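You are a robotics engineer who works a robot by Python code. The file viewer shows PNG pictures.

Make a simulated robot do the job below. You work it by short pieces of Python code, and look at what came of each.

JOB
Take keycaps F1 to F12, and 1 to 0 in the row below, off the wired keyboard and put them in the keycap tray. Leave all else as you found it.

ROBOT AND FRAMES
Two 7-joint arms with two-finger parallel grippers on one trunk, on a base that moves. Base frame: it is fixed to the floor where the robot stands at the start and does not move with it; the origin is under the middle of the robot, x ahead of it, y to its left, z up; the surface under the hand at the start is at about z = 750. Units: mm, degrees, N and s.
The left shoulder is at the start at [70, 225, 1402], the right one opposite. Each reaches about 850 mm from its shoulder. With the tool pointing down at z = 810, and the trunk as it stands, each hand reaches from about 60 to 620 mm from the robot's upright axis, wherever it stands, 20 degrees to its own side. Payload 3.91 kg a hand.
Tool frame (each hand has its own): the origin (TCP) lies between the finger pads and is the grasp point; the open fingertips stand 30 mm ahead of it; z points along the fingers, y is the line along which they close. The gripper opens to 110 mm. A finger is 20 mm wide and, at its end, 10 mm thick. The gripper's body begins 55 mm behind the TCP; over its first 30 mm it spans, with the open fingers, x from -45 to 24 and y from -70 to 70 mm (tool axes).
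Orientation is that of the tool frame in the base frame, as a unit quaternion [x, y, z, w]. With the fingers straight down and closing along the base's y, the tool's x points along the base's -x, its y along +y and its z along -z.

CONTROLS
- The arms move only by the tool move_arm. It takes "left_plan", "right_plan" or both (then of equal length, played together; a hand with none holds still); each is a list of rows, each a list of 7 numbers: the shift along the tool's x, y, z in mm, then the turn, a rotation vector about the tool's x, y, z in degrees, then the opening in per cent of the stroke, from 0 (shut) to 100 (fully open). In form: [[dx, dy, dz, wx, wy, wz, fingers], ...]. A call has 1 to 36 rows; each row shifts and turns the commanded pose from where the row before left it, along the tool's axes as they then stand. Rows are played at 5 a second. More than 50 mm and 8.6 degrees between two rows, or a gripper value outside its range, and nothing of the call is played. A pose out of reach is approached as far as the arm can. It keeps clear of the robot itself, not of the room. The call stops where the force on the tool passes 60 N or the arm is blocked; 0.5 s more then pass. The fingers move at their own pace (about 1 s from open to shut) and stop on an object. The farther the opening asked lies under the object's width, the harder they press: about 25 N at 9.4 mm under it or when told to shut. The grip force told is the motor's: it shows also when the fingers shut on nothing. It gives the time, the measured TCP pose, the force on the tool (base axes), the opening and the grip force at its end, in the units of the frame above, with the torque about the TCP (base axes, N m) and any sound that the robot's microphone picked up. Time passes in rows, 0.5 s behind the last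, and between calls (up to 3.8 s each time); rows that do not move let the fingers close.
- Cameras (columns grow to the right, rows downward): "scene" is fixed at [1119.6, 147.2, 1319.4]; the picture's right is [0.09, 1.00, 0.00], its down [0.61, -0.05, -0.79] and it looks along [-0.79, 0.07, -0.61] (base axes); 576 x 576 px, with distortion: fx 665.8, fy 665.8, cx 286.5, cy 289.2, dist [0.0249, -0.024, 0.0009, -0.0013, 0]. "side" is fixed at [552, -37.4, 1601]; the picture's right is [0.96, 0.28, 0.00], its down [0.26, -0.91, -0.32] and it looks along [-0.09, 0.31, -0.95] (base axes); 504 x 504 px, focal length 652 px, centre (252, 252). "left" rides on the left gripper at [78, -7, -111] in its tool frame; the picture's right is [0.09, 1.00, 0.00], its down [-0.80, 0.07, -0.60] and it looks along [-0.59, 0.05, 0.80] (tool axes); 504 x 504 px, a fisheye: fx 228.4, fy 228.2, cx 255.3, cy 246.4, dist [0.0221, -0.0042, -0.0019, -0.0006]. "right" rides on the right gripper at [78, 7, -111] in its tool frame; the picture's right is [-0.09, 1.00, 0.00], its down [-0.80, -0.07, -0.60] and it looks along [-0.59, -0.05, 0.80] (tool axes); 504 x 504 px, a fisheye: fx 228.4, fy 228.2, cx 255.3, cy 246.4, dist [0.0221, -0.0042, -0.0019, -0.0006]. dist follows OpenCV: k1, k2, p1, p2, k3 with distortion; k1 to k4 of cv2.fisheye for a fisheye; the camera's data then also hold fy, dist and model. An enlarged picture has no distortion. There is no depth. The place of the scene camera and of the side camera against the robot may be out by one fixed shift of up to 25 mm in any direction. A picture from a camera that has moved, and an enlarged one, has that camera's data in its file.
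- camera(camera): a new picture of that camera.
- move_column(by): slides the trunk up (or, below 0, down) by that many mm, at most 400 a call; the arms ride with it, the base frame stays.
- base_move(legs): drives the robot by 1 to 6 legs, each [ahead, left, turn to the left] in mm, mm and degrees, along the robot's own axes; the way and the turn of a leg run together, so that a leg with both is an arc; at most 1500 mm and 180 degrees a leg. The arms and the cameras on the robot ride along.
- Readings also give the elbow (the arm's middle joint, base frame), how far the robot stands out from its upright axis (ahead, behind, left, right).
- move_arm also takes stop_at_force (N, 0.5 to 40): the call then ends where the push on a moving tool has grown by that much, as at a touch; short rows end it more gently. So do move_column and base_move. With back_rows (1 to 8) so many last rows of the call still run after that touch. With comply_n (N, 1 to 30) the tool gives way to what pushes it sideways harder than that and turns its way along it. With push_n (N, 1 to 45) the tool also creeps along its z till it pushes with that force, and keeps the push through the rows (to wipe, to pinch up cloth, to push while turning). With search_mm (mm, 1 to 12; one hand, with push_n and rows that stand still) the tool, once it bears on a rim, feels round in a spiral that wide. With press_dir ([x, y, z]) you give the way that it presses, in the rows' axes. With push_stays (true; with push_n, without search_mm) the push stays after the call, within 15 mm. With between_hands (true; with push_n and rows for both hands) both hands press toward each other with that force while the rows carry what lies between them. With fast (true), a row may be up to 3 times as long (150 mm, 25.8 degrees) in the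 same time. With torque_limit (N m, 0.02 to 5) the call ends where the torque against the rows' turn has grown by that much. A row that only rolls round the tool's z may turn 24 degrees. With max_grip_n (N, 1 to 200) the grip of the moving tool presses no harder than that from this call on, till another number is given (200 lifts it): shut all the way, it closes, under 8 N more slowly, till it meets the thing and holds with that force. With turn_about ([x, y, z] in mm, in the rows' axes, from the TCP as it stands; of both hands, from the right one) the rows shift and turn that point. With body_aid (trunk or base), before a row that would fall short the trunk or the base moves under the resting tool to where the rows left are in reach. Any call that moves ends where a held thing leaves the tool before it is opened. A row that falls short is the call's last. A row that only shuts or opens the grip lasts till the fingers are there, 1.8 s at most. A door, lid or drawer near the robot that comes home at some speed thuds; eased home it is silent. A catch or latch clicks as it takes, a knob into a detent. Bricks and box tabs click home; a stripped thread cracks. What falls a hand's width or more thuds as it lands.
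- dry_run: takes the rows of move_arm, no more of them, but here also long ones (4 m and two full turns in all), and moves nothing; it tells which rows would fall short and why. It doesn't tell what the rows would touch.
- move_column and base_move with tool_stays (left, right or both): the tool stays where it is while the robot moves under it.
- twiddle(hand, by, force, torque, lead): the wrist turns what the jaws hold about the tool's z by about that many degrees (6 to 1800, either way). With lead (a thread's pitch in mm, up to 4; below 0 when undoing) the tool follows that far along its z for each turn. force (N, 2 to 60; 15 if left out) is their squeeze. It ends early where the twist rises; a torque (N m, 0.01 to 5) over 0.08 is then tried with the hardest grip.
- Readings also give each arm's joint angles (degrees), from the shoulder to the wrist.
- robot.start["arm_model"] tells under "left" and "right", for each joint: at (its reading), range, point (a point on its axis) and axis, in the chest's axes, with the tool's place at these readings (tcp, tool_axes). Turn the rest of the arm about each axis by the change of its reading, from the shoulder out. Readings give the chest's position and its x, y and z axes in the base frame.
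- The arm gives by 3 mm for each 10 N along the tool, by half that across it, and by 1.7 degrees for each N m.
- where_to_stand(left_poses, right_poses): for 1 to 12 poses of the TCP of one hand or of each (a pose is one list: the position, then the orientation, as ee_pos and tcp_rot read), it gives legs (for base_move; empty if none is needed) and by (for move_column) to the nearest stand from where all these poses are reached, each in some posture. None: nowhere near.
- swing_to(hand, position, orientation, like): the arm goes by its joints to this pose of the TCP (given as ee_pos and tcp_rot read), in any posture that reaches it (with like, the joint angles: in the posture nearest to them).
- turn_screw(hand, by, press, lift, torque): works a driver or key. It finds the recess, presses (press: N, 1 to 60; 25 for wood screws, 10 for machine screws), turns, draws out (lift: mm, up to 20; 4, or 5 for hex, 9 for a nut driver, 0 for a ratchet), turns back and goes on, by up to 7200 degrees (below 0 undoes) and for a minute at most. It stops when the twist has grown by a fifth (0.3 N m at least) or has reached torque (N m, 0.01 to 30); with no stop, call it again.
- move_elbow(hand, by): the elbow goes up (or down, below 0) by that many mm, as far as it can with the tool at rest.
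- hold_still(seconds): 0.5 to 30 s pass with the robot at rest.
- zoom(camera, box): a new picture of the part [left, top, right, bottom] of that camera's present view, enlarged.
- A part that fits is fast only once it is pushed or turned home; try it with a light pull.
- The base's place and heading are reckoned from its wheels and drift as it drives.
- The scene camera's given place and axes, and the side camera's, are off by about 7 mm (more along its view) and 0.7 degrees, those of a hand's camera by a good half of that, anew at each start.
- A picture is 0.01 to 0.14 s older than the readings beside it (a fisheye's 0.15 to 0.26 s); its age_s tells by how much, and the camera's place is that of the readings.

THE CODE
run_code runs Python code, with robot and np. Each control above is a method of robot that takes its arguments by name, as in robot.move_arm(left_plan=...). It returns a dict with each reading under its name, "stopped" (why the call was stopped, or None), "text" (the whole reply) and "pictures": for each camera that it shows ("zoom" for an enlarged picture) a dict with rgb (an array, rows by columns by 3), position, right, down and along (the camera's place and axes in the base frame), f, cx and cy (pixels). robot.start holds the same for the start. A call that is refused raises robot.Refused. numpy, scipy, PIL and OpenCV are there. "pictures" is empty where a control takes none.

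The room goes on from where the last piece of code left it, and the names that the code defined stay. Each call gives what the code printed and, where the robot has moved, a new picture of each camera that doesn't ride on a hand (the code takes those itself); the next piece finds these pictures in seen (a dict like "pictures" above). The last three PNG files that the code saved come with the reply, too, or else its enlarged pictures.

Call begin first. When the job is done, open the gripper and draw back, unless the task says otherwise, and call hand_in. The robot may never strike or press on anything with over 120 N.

Request:
begin()

```text
The code runs in /workdir/runs/start0.
time: 0.0
left_ee_pos: [386.5, 219.9, 922.1]
left_tcp_rot: [-0.001, 1.0, -0.001, -0.001]
left_ft_force: [-0.7, 0.6, -1.0]
left_moment: [-0.01, 0.0, 0.0]
left_gripper_width: 110.1
left_grasp_force: 0.1
left_joint angles: [-12.8, -0.3, 0.1, 107.3, -4.0, -94.4, 3.8]
left_elbow: [25.0, 223.2, 1103.3]
right_ee_pos: [370.1, -71.2, 934.8]
right_tcp_rot: [-0.001, 1.0, 0.0, -0.001]
right_ft_force: [0.3, 0.1, -0.5]
right_moment: [0.01, -0.02, 0.02]
right_gripper_width: 110.0
right_grasp_force: 0.0
right_joint angles: [-7.7, 4.3, -27.7, 105.8, 1.7, -96.9, 26.3]
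right_elbow: [48.3, -239.0, 1102.5]
trunk travel left (down, up): [-896.0, 43.0]
robot x, y, heading: [0.4, 0.8, -0.0]
stands out: [430.0, 265.0, 290.0, 303.0]
chest position: [4.7, -0.6, 1401.4]
chest axes: [[1.0, 0.0, -0.0022], [0.0, 1.0, -0.0004], [0.0022, 0.0004, 1.0]]
at 0 s; pictures: scene, side
```

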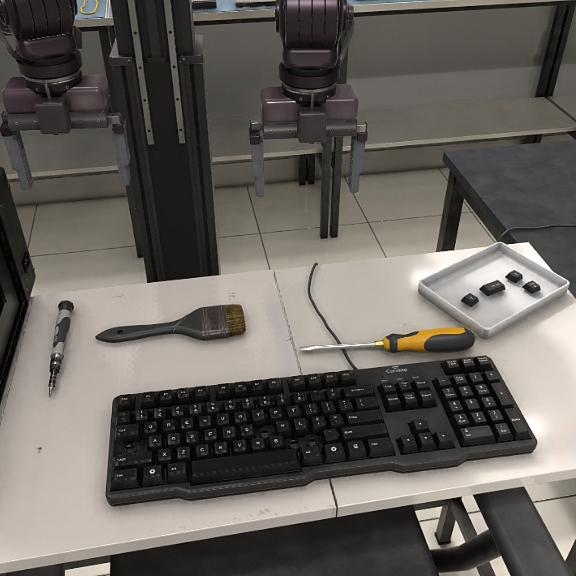

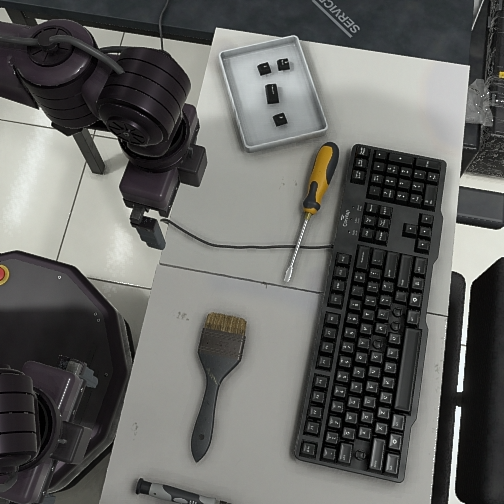

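```python
import time
print(robot.start.keys())
print(robot.start['arm_model'])
r=robot.zoom(camera="scene",box=[90,290,340,540])
r=robot.zoom(camera="scene",box=[300,230,576,506])
r=robot.zoom(camera="side",box=[240,240,470,470])
print(r['text'])
```

```text
dict_keys(['stopped', 'text', 'time', 'left_ee_pos', 'left_tcp_rot', 'left_ft_force', 'left_moment', 'left_gripper_width', 'left_grasp_force', 'left_joint angles', 'left_elbow', 'right_ee_pos', 'right_tcp_rot', 'right_ft_force', 'right_moment', 'right_gripper_width', 'right_grasp_force', 'right_joint angles', 'right_elbow', 'trunk travel left (down, up)', 'robot x, y, heading', 'stands out', 'chest position', 'chest axes', 'pictures', 'arm_model'])
{'left': {'at': [-12.85, -0.34, 0.12, 107.27, -4.05, -94.37, 3.85], 'range': [[-66.0, 170.0], [-23.0, 147.0], [-147.0, 147.0], [2.0, 144.0], [-84.0, 84.0], [-115.0, 115.0], [-172.0, 172.0]], 'point': [[66.9, 154.5, 0.4], [66.9, 224.5, 0.4], [47.1, 224.0, -87.4], [20.4, 222.8, -296.6], [306.0, 223.8, -293.9], [380.6, 218.8, -288.0], [380.8, 218.8, -343.0]], 'axis': [[0.0, -1.0, -0.0004], [0.9755, 0.0001, -0.2202], [0.2202, 0.0056, 0.9754], [0.0034, -1.0, 0.005], [-0.0794, 0.0047, 0.9968], [-0.067, -0.9978, -0.0006], [-0.0035, -0.0004, 1.0]], 'slides': [False, False, False, False, False, False, False], 'tcp': [381.3, 218.9, -478.0], 'tool_axes': [[-1.0, -0.0001, -0.0035], [-0.0001, 1.0, 0.0004], [0.0035, 0.0004, -1.0]]}, 'right': {'at': [-7.67, 4.32, -27.67, 105.8, 1.73, -96.94, 26.25], 'range': [[-66.0, 170.0], [-23.0, 147.0], [-147.0, 147.0], [2.0, 144.0], [-84.0, 84.0], [-115.0, 115.0], [-172.0, 172.0]], 'point': [[66.9, -155.5, 0.3], [66.9, -225.5, 0.3], [55.1, -232.3, -88.7], [45.1, -238.8, -299.3], [297.0, -104.9, -283.8], [363.7, -71.9, -274.5], [363.9, -71.9, -329.5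]], 'axis': [[0.0, -1.0, -0.0004], [-0.9913, 0.0, 0.1313], [-0.1309, -0.075, -0.9886], [0.4691, -0.8831, 0.0049], [0.1118, 0.0539, -0.9923], [0.4424, -0.8968, 0.0011], [0.0035, 0.0004, -1.0]], 'slides': [False, False, False, False, False, False, False], 'tcp': [364.4, -71.9, -464.5], 'tool_axes': [[-1.0, -0.0001, -0.0035], [-0.0001, 1.0, 0.0004], [0.0035, 0.0004, -1.0]]}}
2.19 times; it has an f, cx and cy of its own
at 0 s; pictures: 002_zoom.png, 003_zoom.png, 004_zoom.png
```

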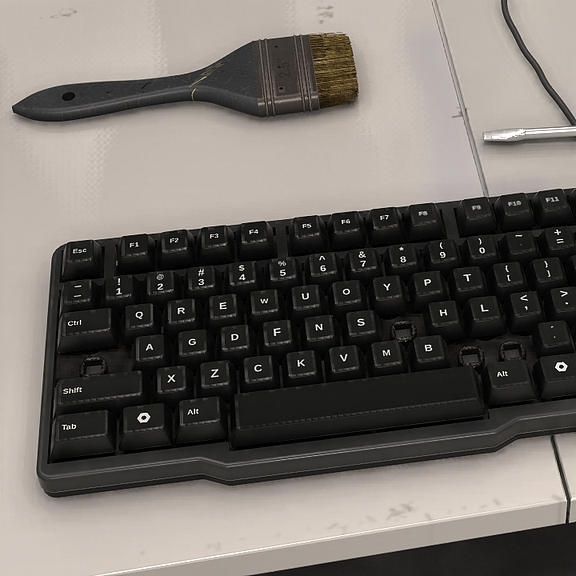

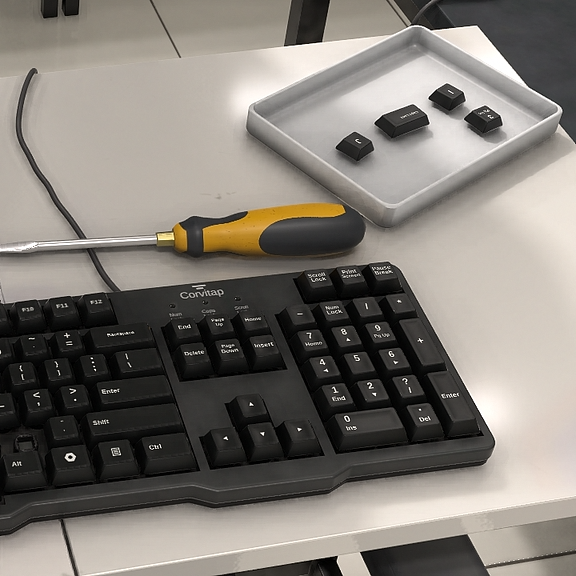

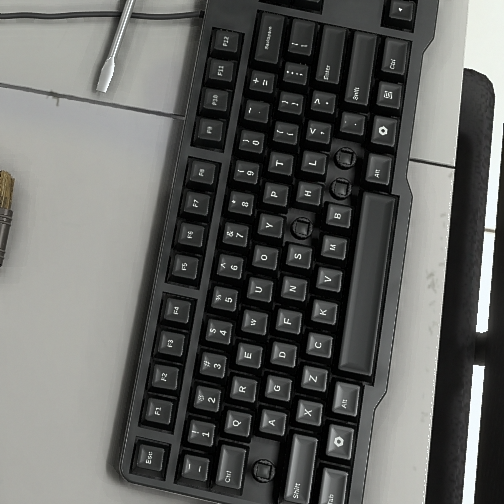

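```python
import cv2
from PIL import Image
from scipy.spatial.transform import Rotation as R
def save(img,name,scale=1):
    im=Image.fromarray(np.asarray(img).astype(np.uint8))
    if scale!=1: im=im.resize((int(im.width*scale),int(im.height*scale)),Image.LANCZOS)
    im.save(name)
def gam(img,g=0.6):
    return (255*(np.asarray(img)/255.)**g).astype(np.uint8)
z1=robot.zoom(camera="scene",box=[100,350,200,450])['pictures']['zoom']
z2=robot.zoom(camera="scene",box=[260,340,360,440])['pictures']['zoom']
l=robot.camera(camera="left")['pictures']['left']
r=robot.camera(camera="right")['pictures']['right']
print({k:v for k,v in l.items() if k!='rgb'})
print({k:v for k,v in z1.items() if k!='rgb'})
print({k:v for k,v in robot.start['pictures']['side'].items() if k!='rgb'})
print({k:v for k,v in robot.start['pictures']['scene'].items() if k!='rgb'})
save(np.hstack([gam(z1['rgb']),gam(z2['rgb'])]),'a.png')
save(np.hstack([l['rgb'],r['rgb']]),'b.png',1.5)
```

```text
{'position': array([ 308.3,  213.4, 1032.3]), 'right': array([-0.0889,  0.996 ,  0.0017]), 'down': array([0.8006, 0.0705, 0.5951]), 'along': array([ 0.5927,  0.0542, -0.8036]), 'f': 228.4, 'cx': 255.3, 'cy': 246.4, 'fy': 228.2, 'dist': array([ 0.0221, -0.0042, -0.0019, -0.0006]), 'model': 'fisheye', 'age_s': 0.194}
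{'position': array([1119.6,  147.2, 1319.4]), 'right': array([0.088 , 0.9961, 0.    ]), 'down': array([ 0.6105, -0.054 , -0.7902]), 'along': array([-0.7871,  0.0696, -0.6128]), 'f': 3843.7, 'cx': 1073.4, 'cy': -350.0, 'age_s': 0.027}
{'position': array([ 552. ,  -37.4, 1601. ]), 'right': array([0.9604, 0.2785, 0.    ]), 'down': array([ 0.2635, -0.9088, -0.3234]), 'along': array([-0.0901,  0.3106, -0.9463]), 'f': 652.2, 'cx': 252.0, 'cy': 252.0, 'age_s': 0.05}
{'position': array([1119.6,  147.2, 1319.4]), 'right': array([0.088 , 0.9961, 0.    ]), 'down': array([ 0.6105, -0.054 , -0.7902]), 'along': array([-0.7871,  0.0696, -0.6128]), 'f': 665.8, 'cx': 286.5, 'cy': 289.2, 'fy': 665.8, 'dist': array([ 0.0249, -0.024 ,  0.0009, -0.0013,  0.    ]), 'model': 'radial', 'age_s': 0.027}
at 0 s; pictures: a.png, b.png
```

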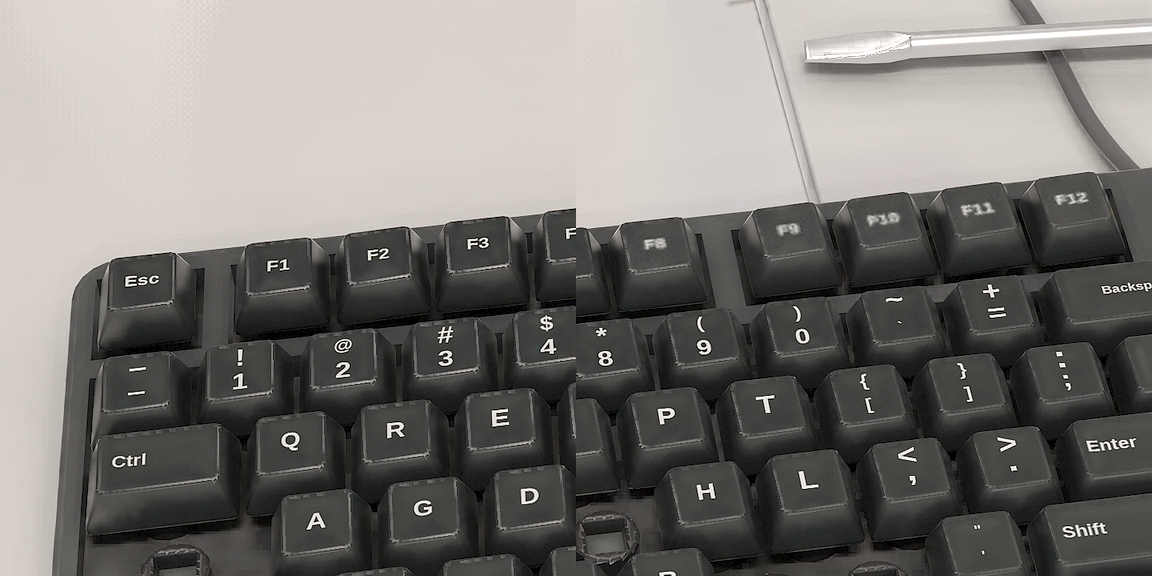

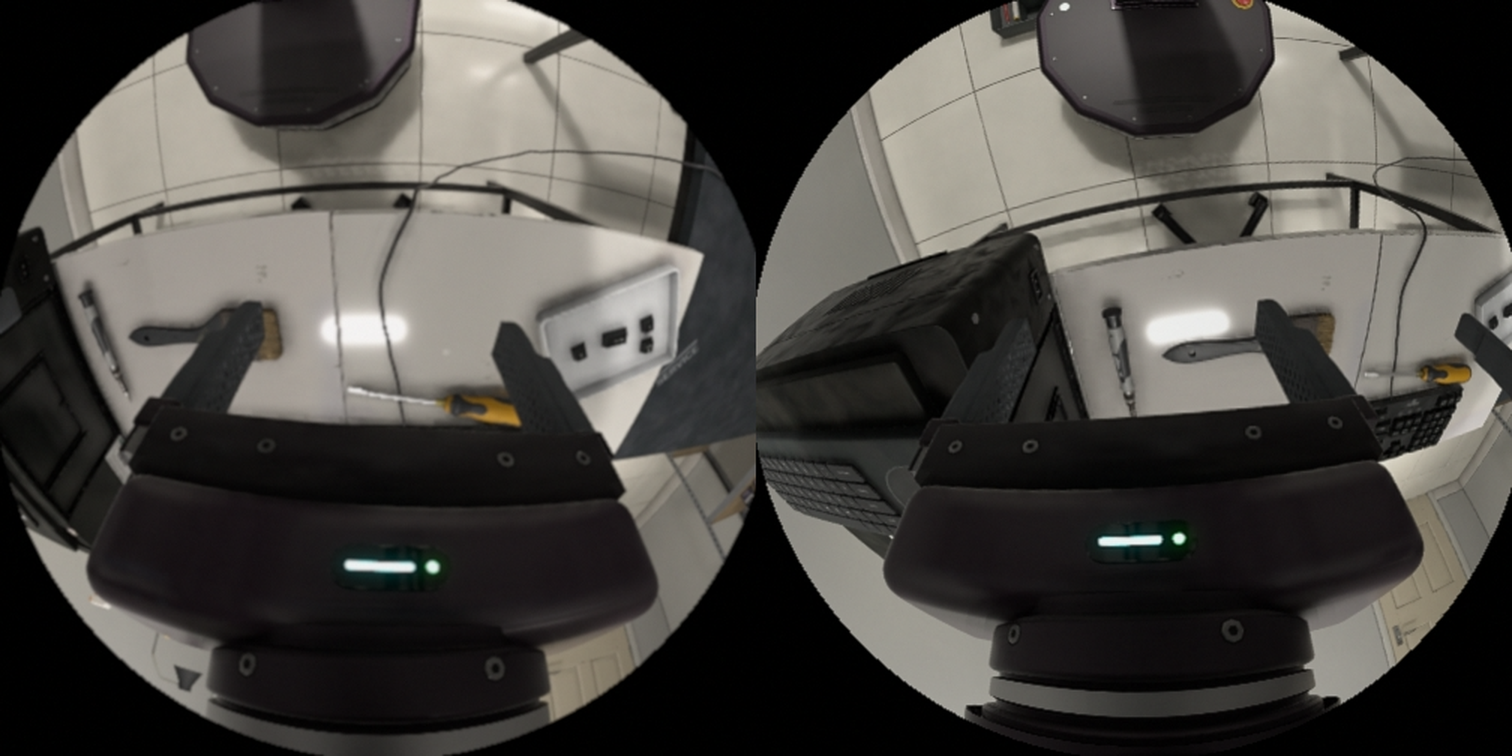

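```python
def ray(p,u,v):
    x=(u-p['cx'])/p['f']; y=(v-p['cy'])/p.get('fy',p['f'])
    m=p.get('model')
    if m=='fisheye':
        td=np.hypot(x,y); k=p['dist']; t=td
        for _ in range(20):
            t=td/(1+k[0]*t**2+k[1]*t**4+k[2]*t**6+k[3]*t**8)
        d=np.array([np.sin(t)*x/td,np.sin(t)*y/td,np.cos(t)])
    else:
        if m=='radial':
            x,y=cv2.undistortPoints(np.array([[[x,y]]]),np.eye(3),p['dist'])[0,0]
        d=np.array([x,y,1.])
    w=d[0]*p['right']+d[1]*p['down']+d[2]*p['along']
    return np.array(p['position'],float),w/np.linalg.norm(w)
def proj(p,P):
    P=np.atleast_2d(np.asarray(P,float))-p['position']
    c=np.stack([P@p['right'],P@p['down'],P@p['along']],1)
    m=p.get('model')
    if m=='fisheye':
        rr=np.hypot(c[:,0],c[:,1]); t=np.arctan2(rr,c[:,2]); k=p['dist']
        td=t*(1+k[0]*t**2+k[1]*t**4+k[2]*t**6+k[3]*t**8)
        x=td*c[:,0]/rr; y=td*c[:,1]/rr
    else:
        x=c[:,0]/c[:,2]; y=c[:,1]/c[:,2]
        if m=='radial':
            k=p['dist']; r2=x*x+y*y; s=1+k[0]*r2+k[1]*r2*r2
            x,y=x*s+2*k[2]*x*y+k[3]*(r2+2*x*x), y*s+k[2]*(r2+2*y*y)+2*k[3]*x*y
    return np.stack([x*p['f']+p['cx'],y*p.get('fy',p['f'])+p['cy']],1)
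def onz(p,u,v,z):
    o,d=ray(p,u,v); return o+d*(z-o[2])/d[2]
def tri(*obs):
    A=np.zeros((3,3));b=np.zeros(3);rs=[]
    for p,u,v in obs:
        o,d=ray(p,u,v);M=np.eye(3)-np.outer(d,d);A+=M;b+=M@o;rs.append((o,M))
    X=np.linalg.solve(A,b)
    return X,[float(np.linalg.norm(M@(X-o))) for o,M in rs]
np.set_printoptions(precision=2,suppress=True,linewidth=160)
def zoom(cam,box): return robot.zoom(camera=cam,box=[float(b) for b in box])['pictures']['zoom']
S0=robot.start['pictures']['scene'];D0=robot.start['pictures']['side']
print(tri((S0,124,399),(D0,308,450)))
print(tri((S0,301,349),(D0,287,280)))
print(tri((S0,347,375),(D0,343,259)))
print(tri((S0,469,298),(D0,280,119)))
print(tri((S0,96,338),(D0,197,462)))
za=zoom('side',[290,385,374,469]);zb=zoom('side',[305,310,389,394]);zc=zoom('side',[320,240,404,324])
save(np.hstack([gam(za['rgb']),gam(zb['rgb']),gam(zc['rgb'])]),'a.png')
zd=zoom('side',[210,25,340,155])
save(zd['rgb'],'b.png',1.5)
```

```text
(array([607.75,  12.15, 781.38]), [3.6969863258538243, 3.696986325853795])
(array([527.84, 214.89, 764.32]), [2.5380762880612147, 2.5380762880611494])
(array([592.04, 259.66, 779.79]), [3.1687756298400815, 3.168775629840123])
(array([454.83, 445.71, 769.22]), [2.809374251098836, 2.8093742510987316])
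(array([481.97, -38.18, 761.42]), [3.788810469945508, 3.788810469945482])
at 0 s; pictures: a.png, b.png
```

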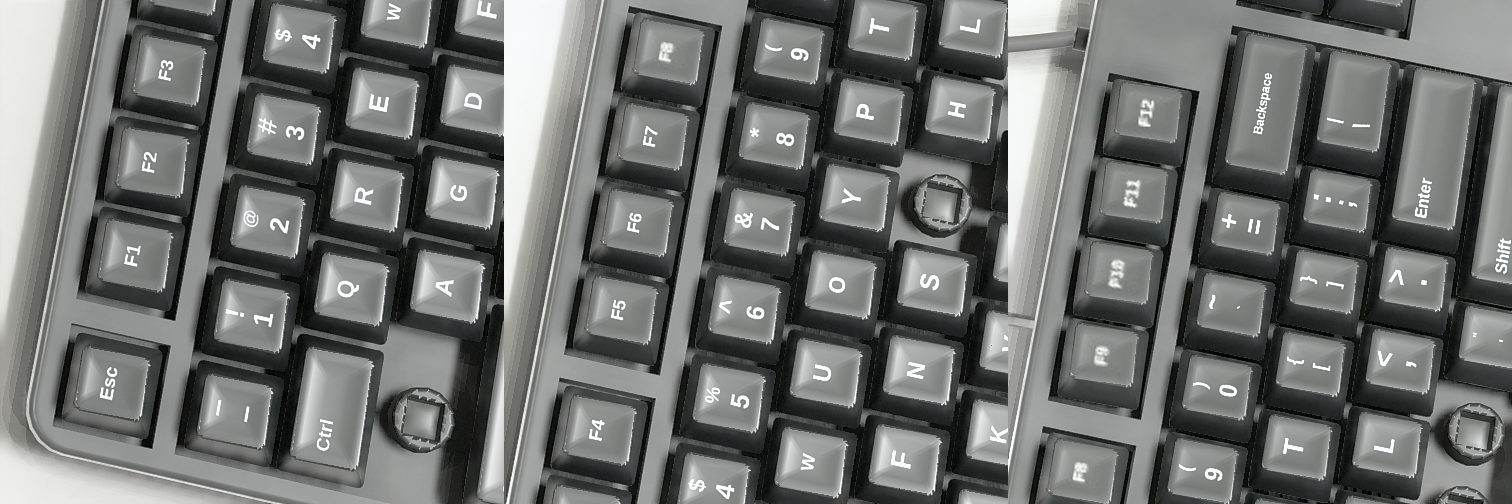

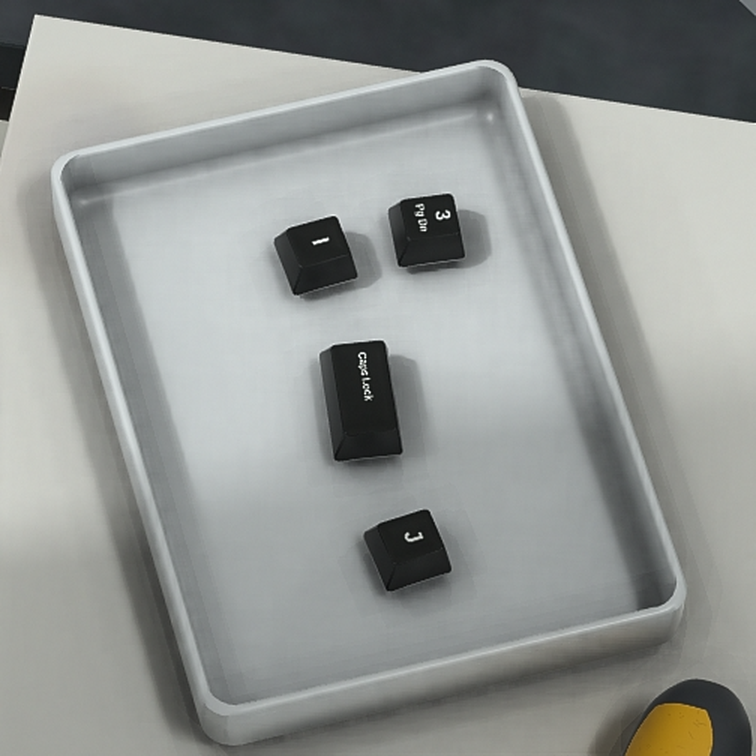

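```python
za=zoom('scene',[235,100,385,250]);zb=zoom('scene',[0,80,150,230])
save(np.hstack([gam(za['rgb'],.8),gam(zb['rgb'],.8)]),'a.png')
zc=zoom('left',[260,20,504,264]);zd=zoom('right',[0,130,260,390])
save(np.hstack([gam(zc['rgb'],.7),gam(zd['rgb'],.6)]),'b.png',1.4)
ze=zoom('scene',[420,130,576,286]);zf=zoom('side',[100,0,260,160])
save(np.hstack([gam(ze['rgb'],.7)[:504],gam(zf['rgb'],.7)]),'c.png',1.2)
```

```text
at 0 s; pictures: a.png, b.png, c.png
```

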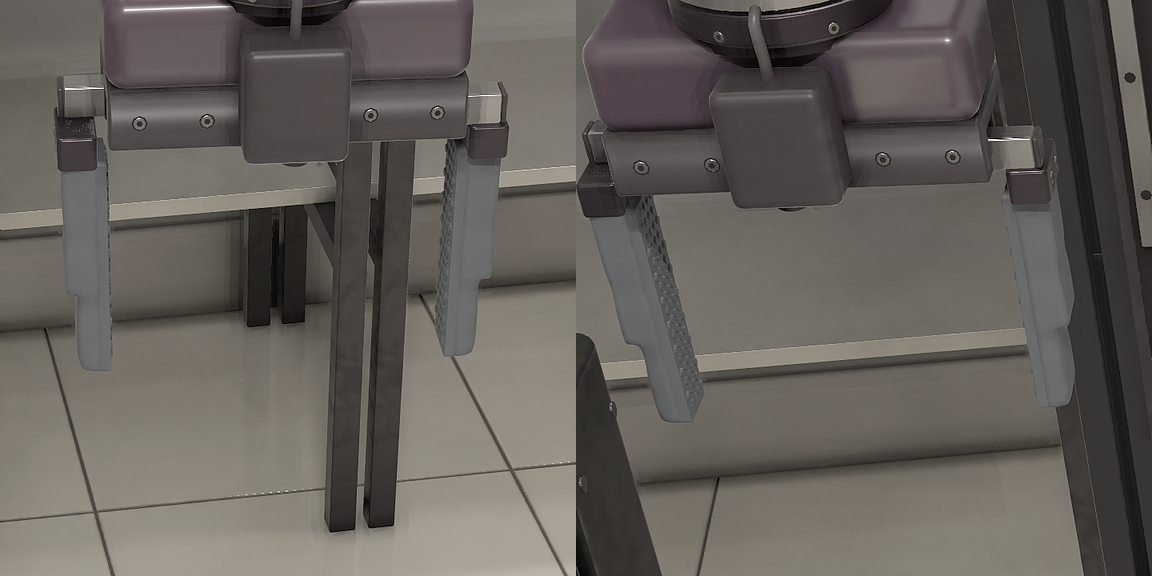

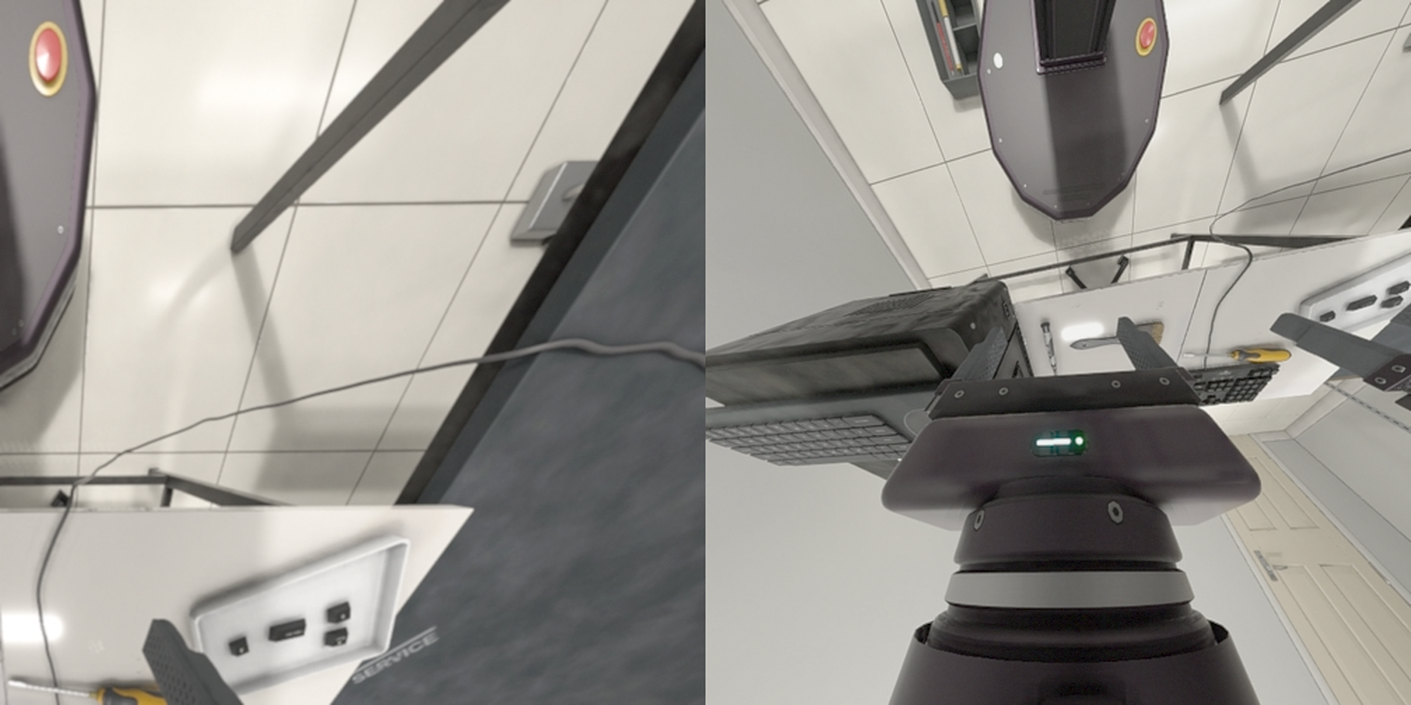

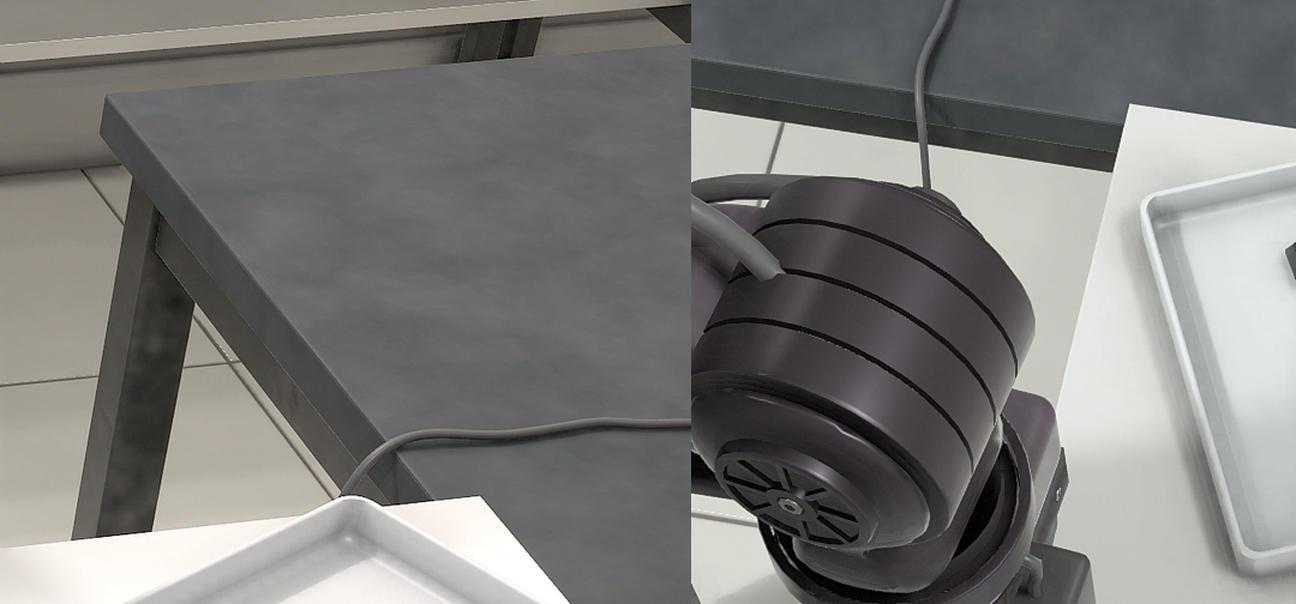

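```python
ST=dict(robot.start)
LOG=[]
def upd(r):
    global ST
    if 'left_ee_pos' in r: ST=r; LOG.append({k:v for k,v in r.items() if k!='pictures'})
    return r
def pose(h): return np.array(ST[h+'_ee_pos'],float),R.from_quat(ST[h+'_tcp_rot'])
def down(yaw):
    # yaw=0: tool x = -X, y=+Y
    return R.from_euler('z',yaw,degrees=True)*R.from_quat([0,1,0,0])
GR={'left':100.,'right':100.}
def rows_to(p0,R0,p1,R1,g,step=40,astep=8,n=None):
    p1=np.array(p1,float); rv=(R0.inv()*R1).as_rotvec()
    if n is None: n=int(max(1,np.ceil(np.linalg.norm(p1-p0)/step),np.ceil(np.degrees(np.linalg.norm(rv))/astep)))
    rows=[]
    for i in range(n):
        Ri=R0*R.from_rotvec(rv*i/n)
        d=Ri.inv().apply((p1-p0)/n)
        rows.append([*map(float,d),*map(float,np.degrees(rv/n)),float(g)])
    return rows
def show(r=None,hs=('left','right')):
    r=r or ST
    print('t',r['time'],'stopped',r['stopped'])
    for h in hs:
        Rm=R.from_quat(r[h+'_tcp_rot']).as_matrix()
        print(' ',h,np.array(r[h+'_ee_pos']),'z',Rm[:,2].round(3).tolist(),'x',Rm[:,0].round(3).tolist(),'F',np.array(r[h+'_ft_force']),'w',r[h+'_gripper_width'],'g',r[h+'_grasp_force'])
print(tri((S0,3,168),(r,185,155)))
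print(tri((S0,33,283),(r,201,186)))
print(onz(S0,33,290,750),onz(S0,0,405,750))
p,Q=pose('left')
for tgt in [(600,35,815),(600,260,815),(625,60,815),(470,450,800)]:
    print(tgt,robot.dry_run(left_plan=rows_to(p,Q,tgt,down(-90),100,n=6))['text'])
```

```text
(array([ 321.69, -127.19,  914.08]), [18.032191150488007, 18.03219115048805])
(array([ 384.32, -133.37,  782.26]), [7.069268023477238, 7.069268023477227])
[ 358.91 -138.59  750.  ] [ 573.04 -130.68  750.  ]
(600, 35, 815) left hand would fall short: row 6 (row 6: the arm is stretched; short by 30.0 mm and 9.0 degrees; the last pose is in reach with the trunk moved by -150.0 mm; with body_aid the robot looks for a place from which the rows are in reach)
(600, 260, 815) every row is in reach
(625, 60, 815) left hand would fall short: row 6 (row 6: the arm is stretched; short by 42.0 mm and 13.0 degrees; the last pose is in reach with the trunk moved by -200.0 mm; with body_aid the robot looks for a place from which the rows are in reach)
(470, 450, 800) every row is in reach
at 0 s; pictures: scene, side
```

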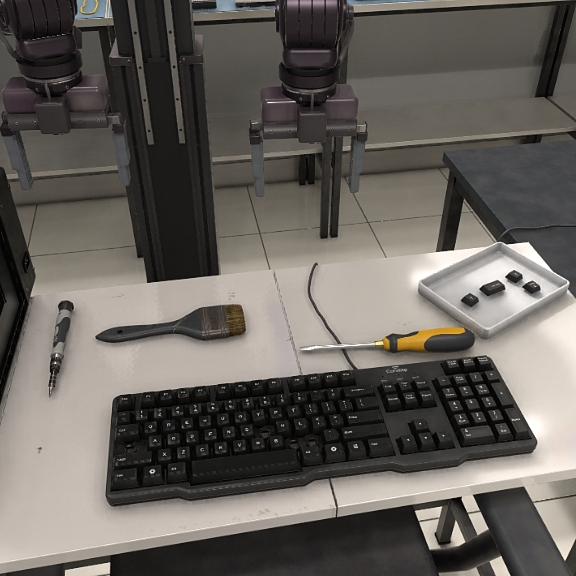

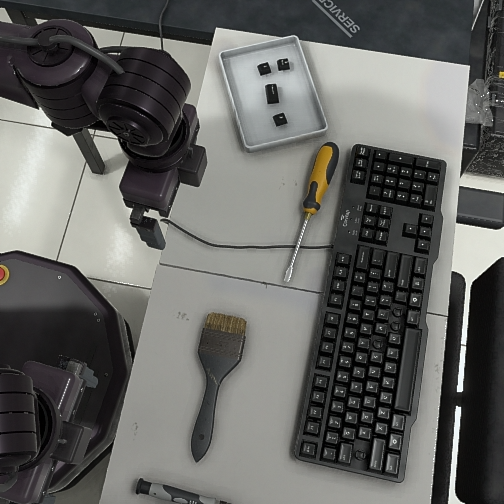

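```python
def goto(h,p1,R1=None,g=None,step=40,astep=8,n=None,pad=0,**kw):
    p0,R0=pose(h)
    if R1 is None: R1=R0
    if g is None: g=GR[h]
    rows=rows_to(p0,R0,p1,R1,g,step,astep,n)+[[0,0,0,0,0,0,float(g)]]*pad
    GR[h]=g
    return upd(robot.move_arm(**{h+'_plan':rows},**kw))
def cam(c): return robot.camera(camera=c)['pictures'][c]
r0=r
rr=goto('right',[370,-40,1040],down(0)); show()
print(rr['text'])
r1=cam('right')
rr=goto('right',[470,-30,1060],down(0)); show()
r2=cam('right')
save(np.hstack([gam(r1['rgb']),gam(r2['rgb'])]),'a.png',1.6)
```

```text
t 1.7 stopped None
  left [385.2 221.1 921.7] z [-0.002, -0.002, -1.0] x [-1.0, -0.002, 0.002] F [ 0.6 -0.3 -0.8] w 110.1 g 0.2
  right [ 368.2  -40.9 1041.2] z [0.0, 0.0, -1.0] x [-1.0, 0.0, 0.0] F [-0.4 -0.4  0.1] w 110.0 g 0.1
time: 1.7
left_ee_pos: [385.2, 221.1, 921.7]
left_tcp_rot: [-0.001, 1.0, -0.001, -0.001]
left_ft_force: [0.6, -0.3, -0.8]
left_moment: [0.04, 0.0, 0.01]
left_gripper_width: 110.1
left_grasp_force: 0.2
left_joint angles: [-12.8, -0.4, 0.2, 107.3, -4.1, -94.5, 3.7]
left_elbow: [25.0, 223.2, 1103.3]
right_ee_pos: [368.2, -40.9, 1041.2]
right_tcp_rot: [0.0, 1.0, 0.0, 0.0]
right_ft_force: [-0.4, -0.4, 0.1]
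right_moment: [0.01, 0.0, 0.0]
right_gripper_width: 110.0
right_grasp_force: 0.1
right_joint angles: [-0.8, 1.8, -32.9, 116.2, 2.4, -114.5, 30.8]
right_elbow: [82.1, -223.2, 1101.5]
right joints allow a turn about the tool's z of: [150.0, 0.0]
trunk travel left (down, up): [-896.0, 43.0]
robot x, y, heading: [0.4, 0.8, -0.0]
stands out: [431.0, 265.0, 290.0, 295.0]
chest position: [4.9, -0.3, 1401.4]
chest axes: [[1.0, 0.0, -0.0024], [0.0, 1.0, -0.0006], [0.0024, 0.0006, 1.0]]
t 2.9 stopped None
  left [385.  221.4 921.9] z [-0.002, -0.002, -1.0] x [-1.0, -0.002, 0.002] F [0.4 1.  0.1] w 110.1 g 0.0
  right [ 426.1  -35.  1051.8] z [-0.002, -0.002, -1.0] x [-1.0, -0.002, 0.002] F [ 0.3  0.1 -0.4] w 110.0 g 0.0
at 3 s; pictures: scene, side, a.png
```

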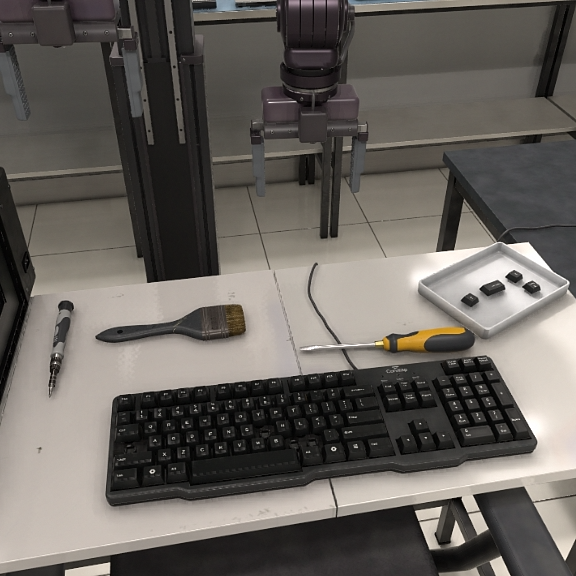

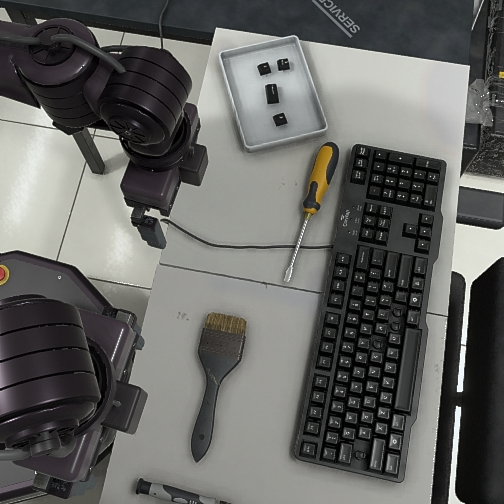

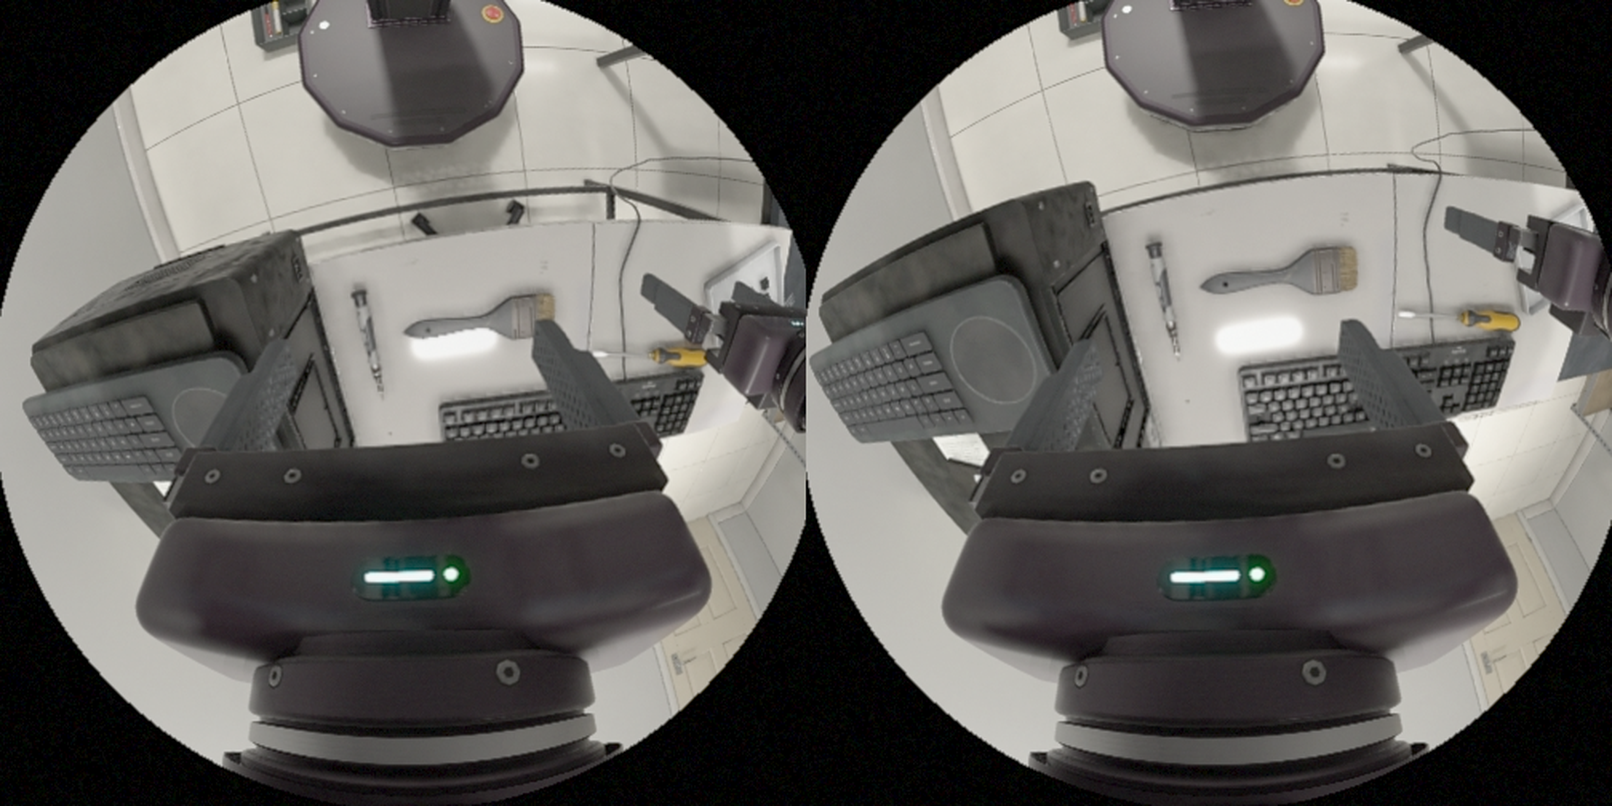

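```python
print(rr['text'])
print(tri((r0,184.7,155.3),(r1,186.3,145),(r2,178.8,114.4)))
print(tri((r1,237/1.6,358/1.6),(r2,(1018-806)/1.6,282/1.6)))
print(tri((r1,140/1.6,399/1.6),(r2,(925-806)/1.6,333/1.6)))
print(tri((r1,192/1.6,300/1.6),(r2,(985-806)/1.6,225/1.6)))
print(tri((r1,252/1.6,280/1.6),(r2,(1056-806)/1.6,265/1.6)))
```

```text
time: 2.9
left_ee_pos: [385.0, 221.4, 921.9]
left_tcp_rot: [-0.001, 1.0, -0.001, -0.001]
left_ft_force: [0.4, 1.0, 0.1]
left_moment: [-0.02, -0.02, -0.02]
left_gripper_width: 110.1
left_grasp_force: 0.0
left_joint angles: [-13.0, -0.4, 0.2, 107.5, -4.1, -94.4, 3.8]
left_elbow: [22.0, 222.8, 1105.3]
right_ee_pos: [426.1, -35.0, 1051.8]
right_tcp_rot: [-0.001, 1.0, -0.001, -0.001]
right_ft_force: [0.3, 0.1, -0.4]
right_moment: [0.0, -0.03, 0.0]
right_gripper_width: 110.0
right_grasp_force: 0.0
right_joint angles: [6.2, -8.1, -23.2, 106.0, -11.8, -115.3, 34.7]
right_elbow: [119.5, -174.1, 1108.7]
right hand out of reach, approached as far as the arm can: row 2 (row 2: the arm would meet the robot's body; short by 9.0 mm and 0.0 degrees)
right joints allow a turn about the tool's z of: [150.0, 0.0]
trunk travel left (down, up): [-896.0, 43.0]
robot x, y, heading: [0.5, 0.8, -0.0]
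stands out: [478.0, 265.0, 291.0, 286.0]
chest position: [4.8, 1.8, 1401.9]
chest axes: [[1.0, 0.0, -0.0029], [0.0, 1.0, -0.0008], [0.0029, 0.0008, 1.0]]
(array([ 353.05, -165.24,  743.95]), [1.3293364515976158, 1.506209994951628, 0.4198466108479782])
(array([ 404.25, -169.24,  938.59]), [0.43327197838090303, 0.4332719783807658])
(array([ 422.97, -268.38,  951.19]), [2.960523137497447, 2.96052313749741])
(array([ 359.62, -198.65,  920.61]), [3.4178855013199407, 3.417885501319846])
(array([ 613.59, -611.71,  -24.86]), [4.125366652477123, 4.1253666524771955])
at 3 s; pictures: none, as the robot has not moved
```

```python
print('rail end',tri((l,490/1.5,184/1.5),(r1,586/1.6,183/1.6),(r0,(1328-756)/1.5,177/1.5)))
print('dark leg foot',tri((l,527/1.5,59/1.5),(r1,599/1.6,63/1.6),(r0,(1342-756)/1.5,59/1.5)))
print('rail on floor',onz(r1,450/1.6,200/1.6,20),onz(r1,320/1.6,228/1.6,20),onz(l,350/1.5,185/1.5,20))
print('base front',onz(r1,400/1.6,145/1.6,200),onz(r1,400/1.6,145/1.6,100))
# cable: intersect rays from left cam with polyline in r1
cl=np.array([(412,205),(420,188),(440,172),(480,160),(530,152),(580,154),(640,159),(690,163)])/1.5
cr=np.array([(637,222),(634,207),(620,198),(610,188),(615,178),(632,167),(655,159),(700,157),(750,161)])/1.6
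crd=np.vstack([np.linspace(cr[i],cr[i+1],10) for i in range(len(cr)-1)])
for c in cl:
    res=[tri((l,*c),(r1,*d)) for d in crd]
    b=min(res,key=lambda t:t[1][0]); print(b)
za=zoom('right',[200,20,460,280]); zb=zoom('left',[180,20,440,280])
save(np.hstack([gam(za['rgb'],.8),gam(zb['rgb'],.8)]),'a.png',1.5)
```

```text
rail end (array([369.31, 555.92, -67.42]), [1.178968757298149, 3.8397579320711, 2.9982277867273535])
dark leg foot (array([-64.79, 609.72, -63.19]), [5.625291238788911, 5.523240268021355, 7.645478805185205])
rail on floor [422.29  76.09  20.  ] [ 467.39 -325.01   20.  ] [417.44 131.52  20.  ]
base front [251.73 -52.41 200.  ] [247.69 -54.36 100.  ]
(array([353.64, 242.88, 730.89]), [0.20103823510131946, 0.20103823510129432])
(array([341.37, 251.66, 697.86]), [0.02567493516768889, 0.02567493516776322])
(array([329.04, 288.12, 577.15]), [0.23996204422271197, 0.23996204422280418])
(array([302.9 , 356.55, 505.58]), [0.6929332670691943, 0.6929332670690785])
(array([270.03, 459.38, 439.3 ]), [0.7326507510764512, 0.7326507510765315])
(array([246.24, 555.62, 440.  ]), [0.6247173713336243, 0.624717371333542])
(array([226.14, 615.39, 535.02]), [1.1828360332470682, 1.1828360332470336])
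(array([207.99, 670.52, 565.57]), [25.181011008857567, 25.181011008857958])
at 3 s; pictures: a.png
```

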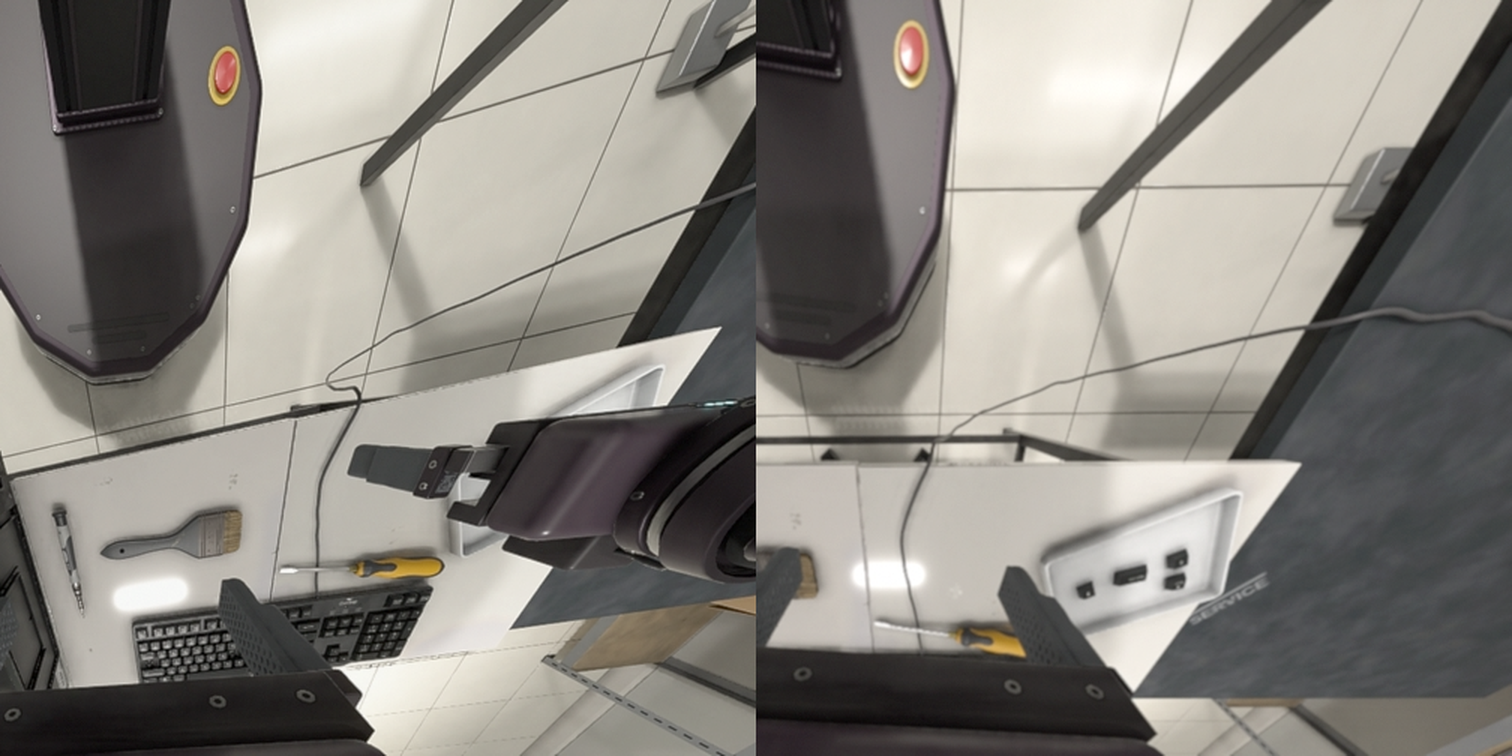

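```python
rr=upd(robot.base_move(legs=[[60,130,0]])); print(rr['text'])
p,Q=pose('left')
for tgt in [(600,35,815),(600,260,815),(625,40,810),(470,450,800)]:
    print(tgt,robot.dry_run(left_plan=rows_to(p,Q,tgt,down(-90),100,n=6))['text'])
```

```text
time: 4.9
left_ee_pos: [447.8, 344.9, 921.3]
left_tcp_rot: [0.002, 1.0, 0.0, -0.001]
left_ft_force: [0.7, -0.2, 0.3]
left_moment: [-0.06, -0.01, -0.01]
left_gripper_width: 110.1
left_grasp_force: 0.1
left_joint angles: [-12.9, -0.4, 0.2, 107.3, -4.0, -94.4, 3.8]
left_elbow: [84.8, 347.2, 1102.8]
right_ee_pos: [488.6, 88.1, 1051.4]
right_tcp_rot: [0.003, 1.0, -0.002, 0.0]
right_ft_force: [-1.4, 0.4, 0.0]
right_moment: [-0.02, 0.01, 0.02]
right_gripper_width: 110.0
right_grasp_force: 0.1
right_joint angles: [6.2, -8.0, -23.2, 106.0, -11.8, -115.2, 34.8]
right_elbow: [180.3, -50.3, 1108.5]
trunk travel left (down, up): [-897.0, 43.0]
robot x, y, heading: [59.1, 122.3, -0.3]
stands out: [478.0, 265.0, 290.0, 285.0]
chest position: [64.7, 126.7, 1401.6]
chest axes: [[1.0, -0.0048, -0.0029], [0.0048, 1.0, -0.0012], [0.0029, 0.0011, 1.0]]
(600, 35, 815) left hand would fall short: row 3, 4, 5, 6 (row 3: the arm would meet the other arm; short by 6.0 mm and 2.0 degrees; the last pose is in reach with the trunk moved by -250.0 mm; with body_aid the robot looks for a place from which the rows are in reach)
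(600, 260, 815) every row is in reach
(625, 40, 810) left hand would fall short: row 5, 6 (row 5: the arm would meet the other arm; short by 21.0 mm and 5.0 degrees; the last pose is in reach with the trunk moved by -300.0 mm; with body_aid the robot looks for a place from which the rows are in reach)
(470, 450, 800) every row is in reach
at 5 s; pictures: scene, side
```

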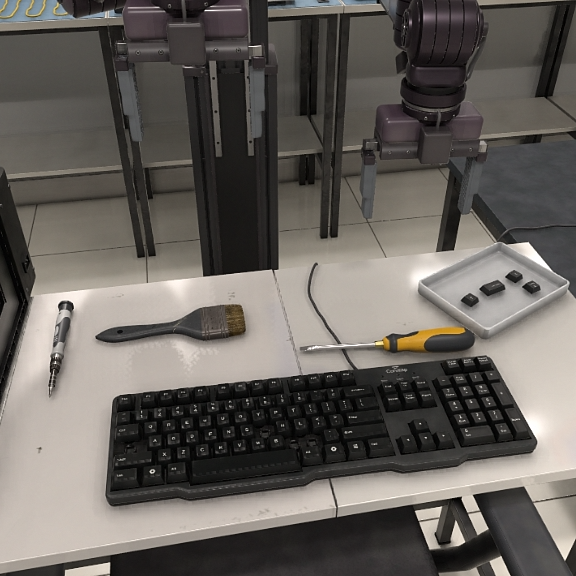

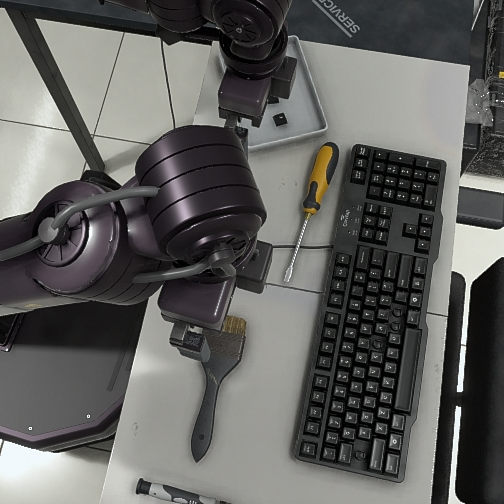

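```python
def chk(r):
    for ln in r['text'].split('\n'):
        if not any(ln.startswith(k) for k in ('time:','left_','right_','trunk travel','robot x','stands out','chest ','left joints allow','right joints allow','at ')): print('  !!',ln)
    return r
_goto=goto
def goto(*a,**k): return chk(_goto(*a,**k))
goto('right',[440,-30,1020],down(0))
goto('left',[470,330,1000],down(0))
chk(upd(robot.move_column(by=-110))); show()
goto('left',[590,230,880],down(-85),g=30); show()
print(ST['left_joint angles'],ST['left_elbow'],ST['right_elbow'])
l1=cam('left')
save(gam(l1['rgb']),'a.png',2)
```

```text
!! right hand out of reach, approached as far as the arm can: row 1 (row 1: the arm would meet the robot's body; short by 32.0 mm and 0.0 degrees)
  !! left hand out of reach, approached as far as the arm can: row 1 (row 1: the arm would meet the robot's body; short by 9.0 mm and 0.0 degrees)
t 9.3 stopped None
  left [452.1 339.1 830.2] z [-0.002, 0.0, -1.0] x [-1.0, 0.004, 0.002] F [0.2 0.1 0.2] w 110.1 g 0.1
  right [487.   87.2 941.2] z [0.002, -0.002, -1.0] x [-1.0, 0.006, -0.002] F [-0.8 -0.1  0.1] w 110.0 g 0.1
  !! left hand out of reach, approached as far as the arm can: row 1 (row 1: the arm would meet the robot's body; short by 17.0 mm and 8.0 degrees)
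t 10.5 stopped None
  left [452.3 338.9 829.9] z [-0.004, -0.002, -1.0] x [-1.0, 0.006, 0.004] F [0.  0.3 0.7] w 33.6 g 0.0
  right [487.2  87.1 940.7] z [-0.0, -0.004, -1.0] x [-1.0, 0.006, -0.0] F [-0.1 -0.2  0.4] w 110.0 g 0.0
[-8.6, -8.2, 11.5, 107.0, -41.0, -99.3, 27.9] [107.0, 313.4, 995.5] [179.5, -52.1, 997.1]
at 10 s; pictures: scene, side, a.png
```

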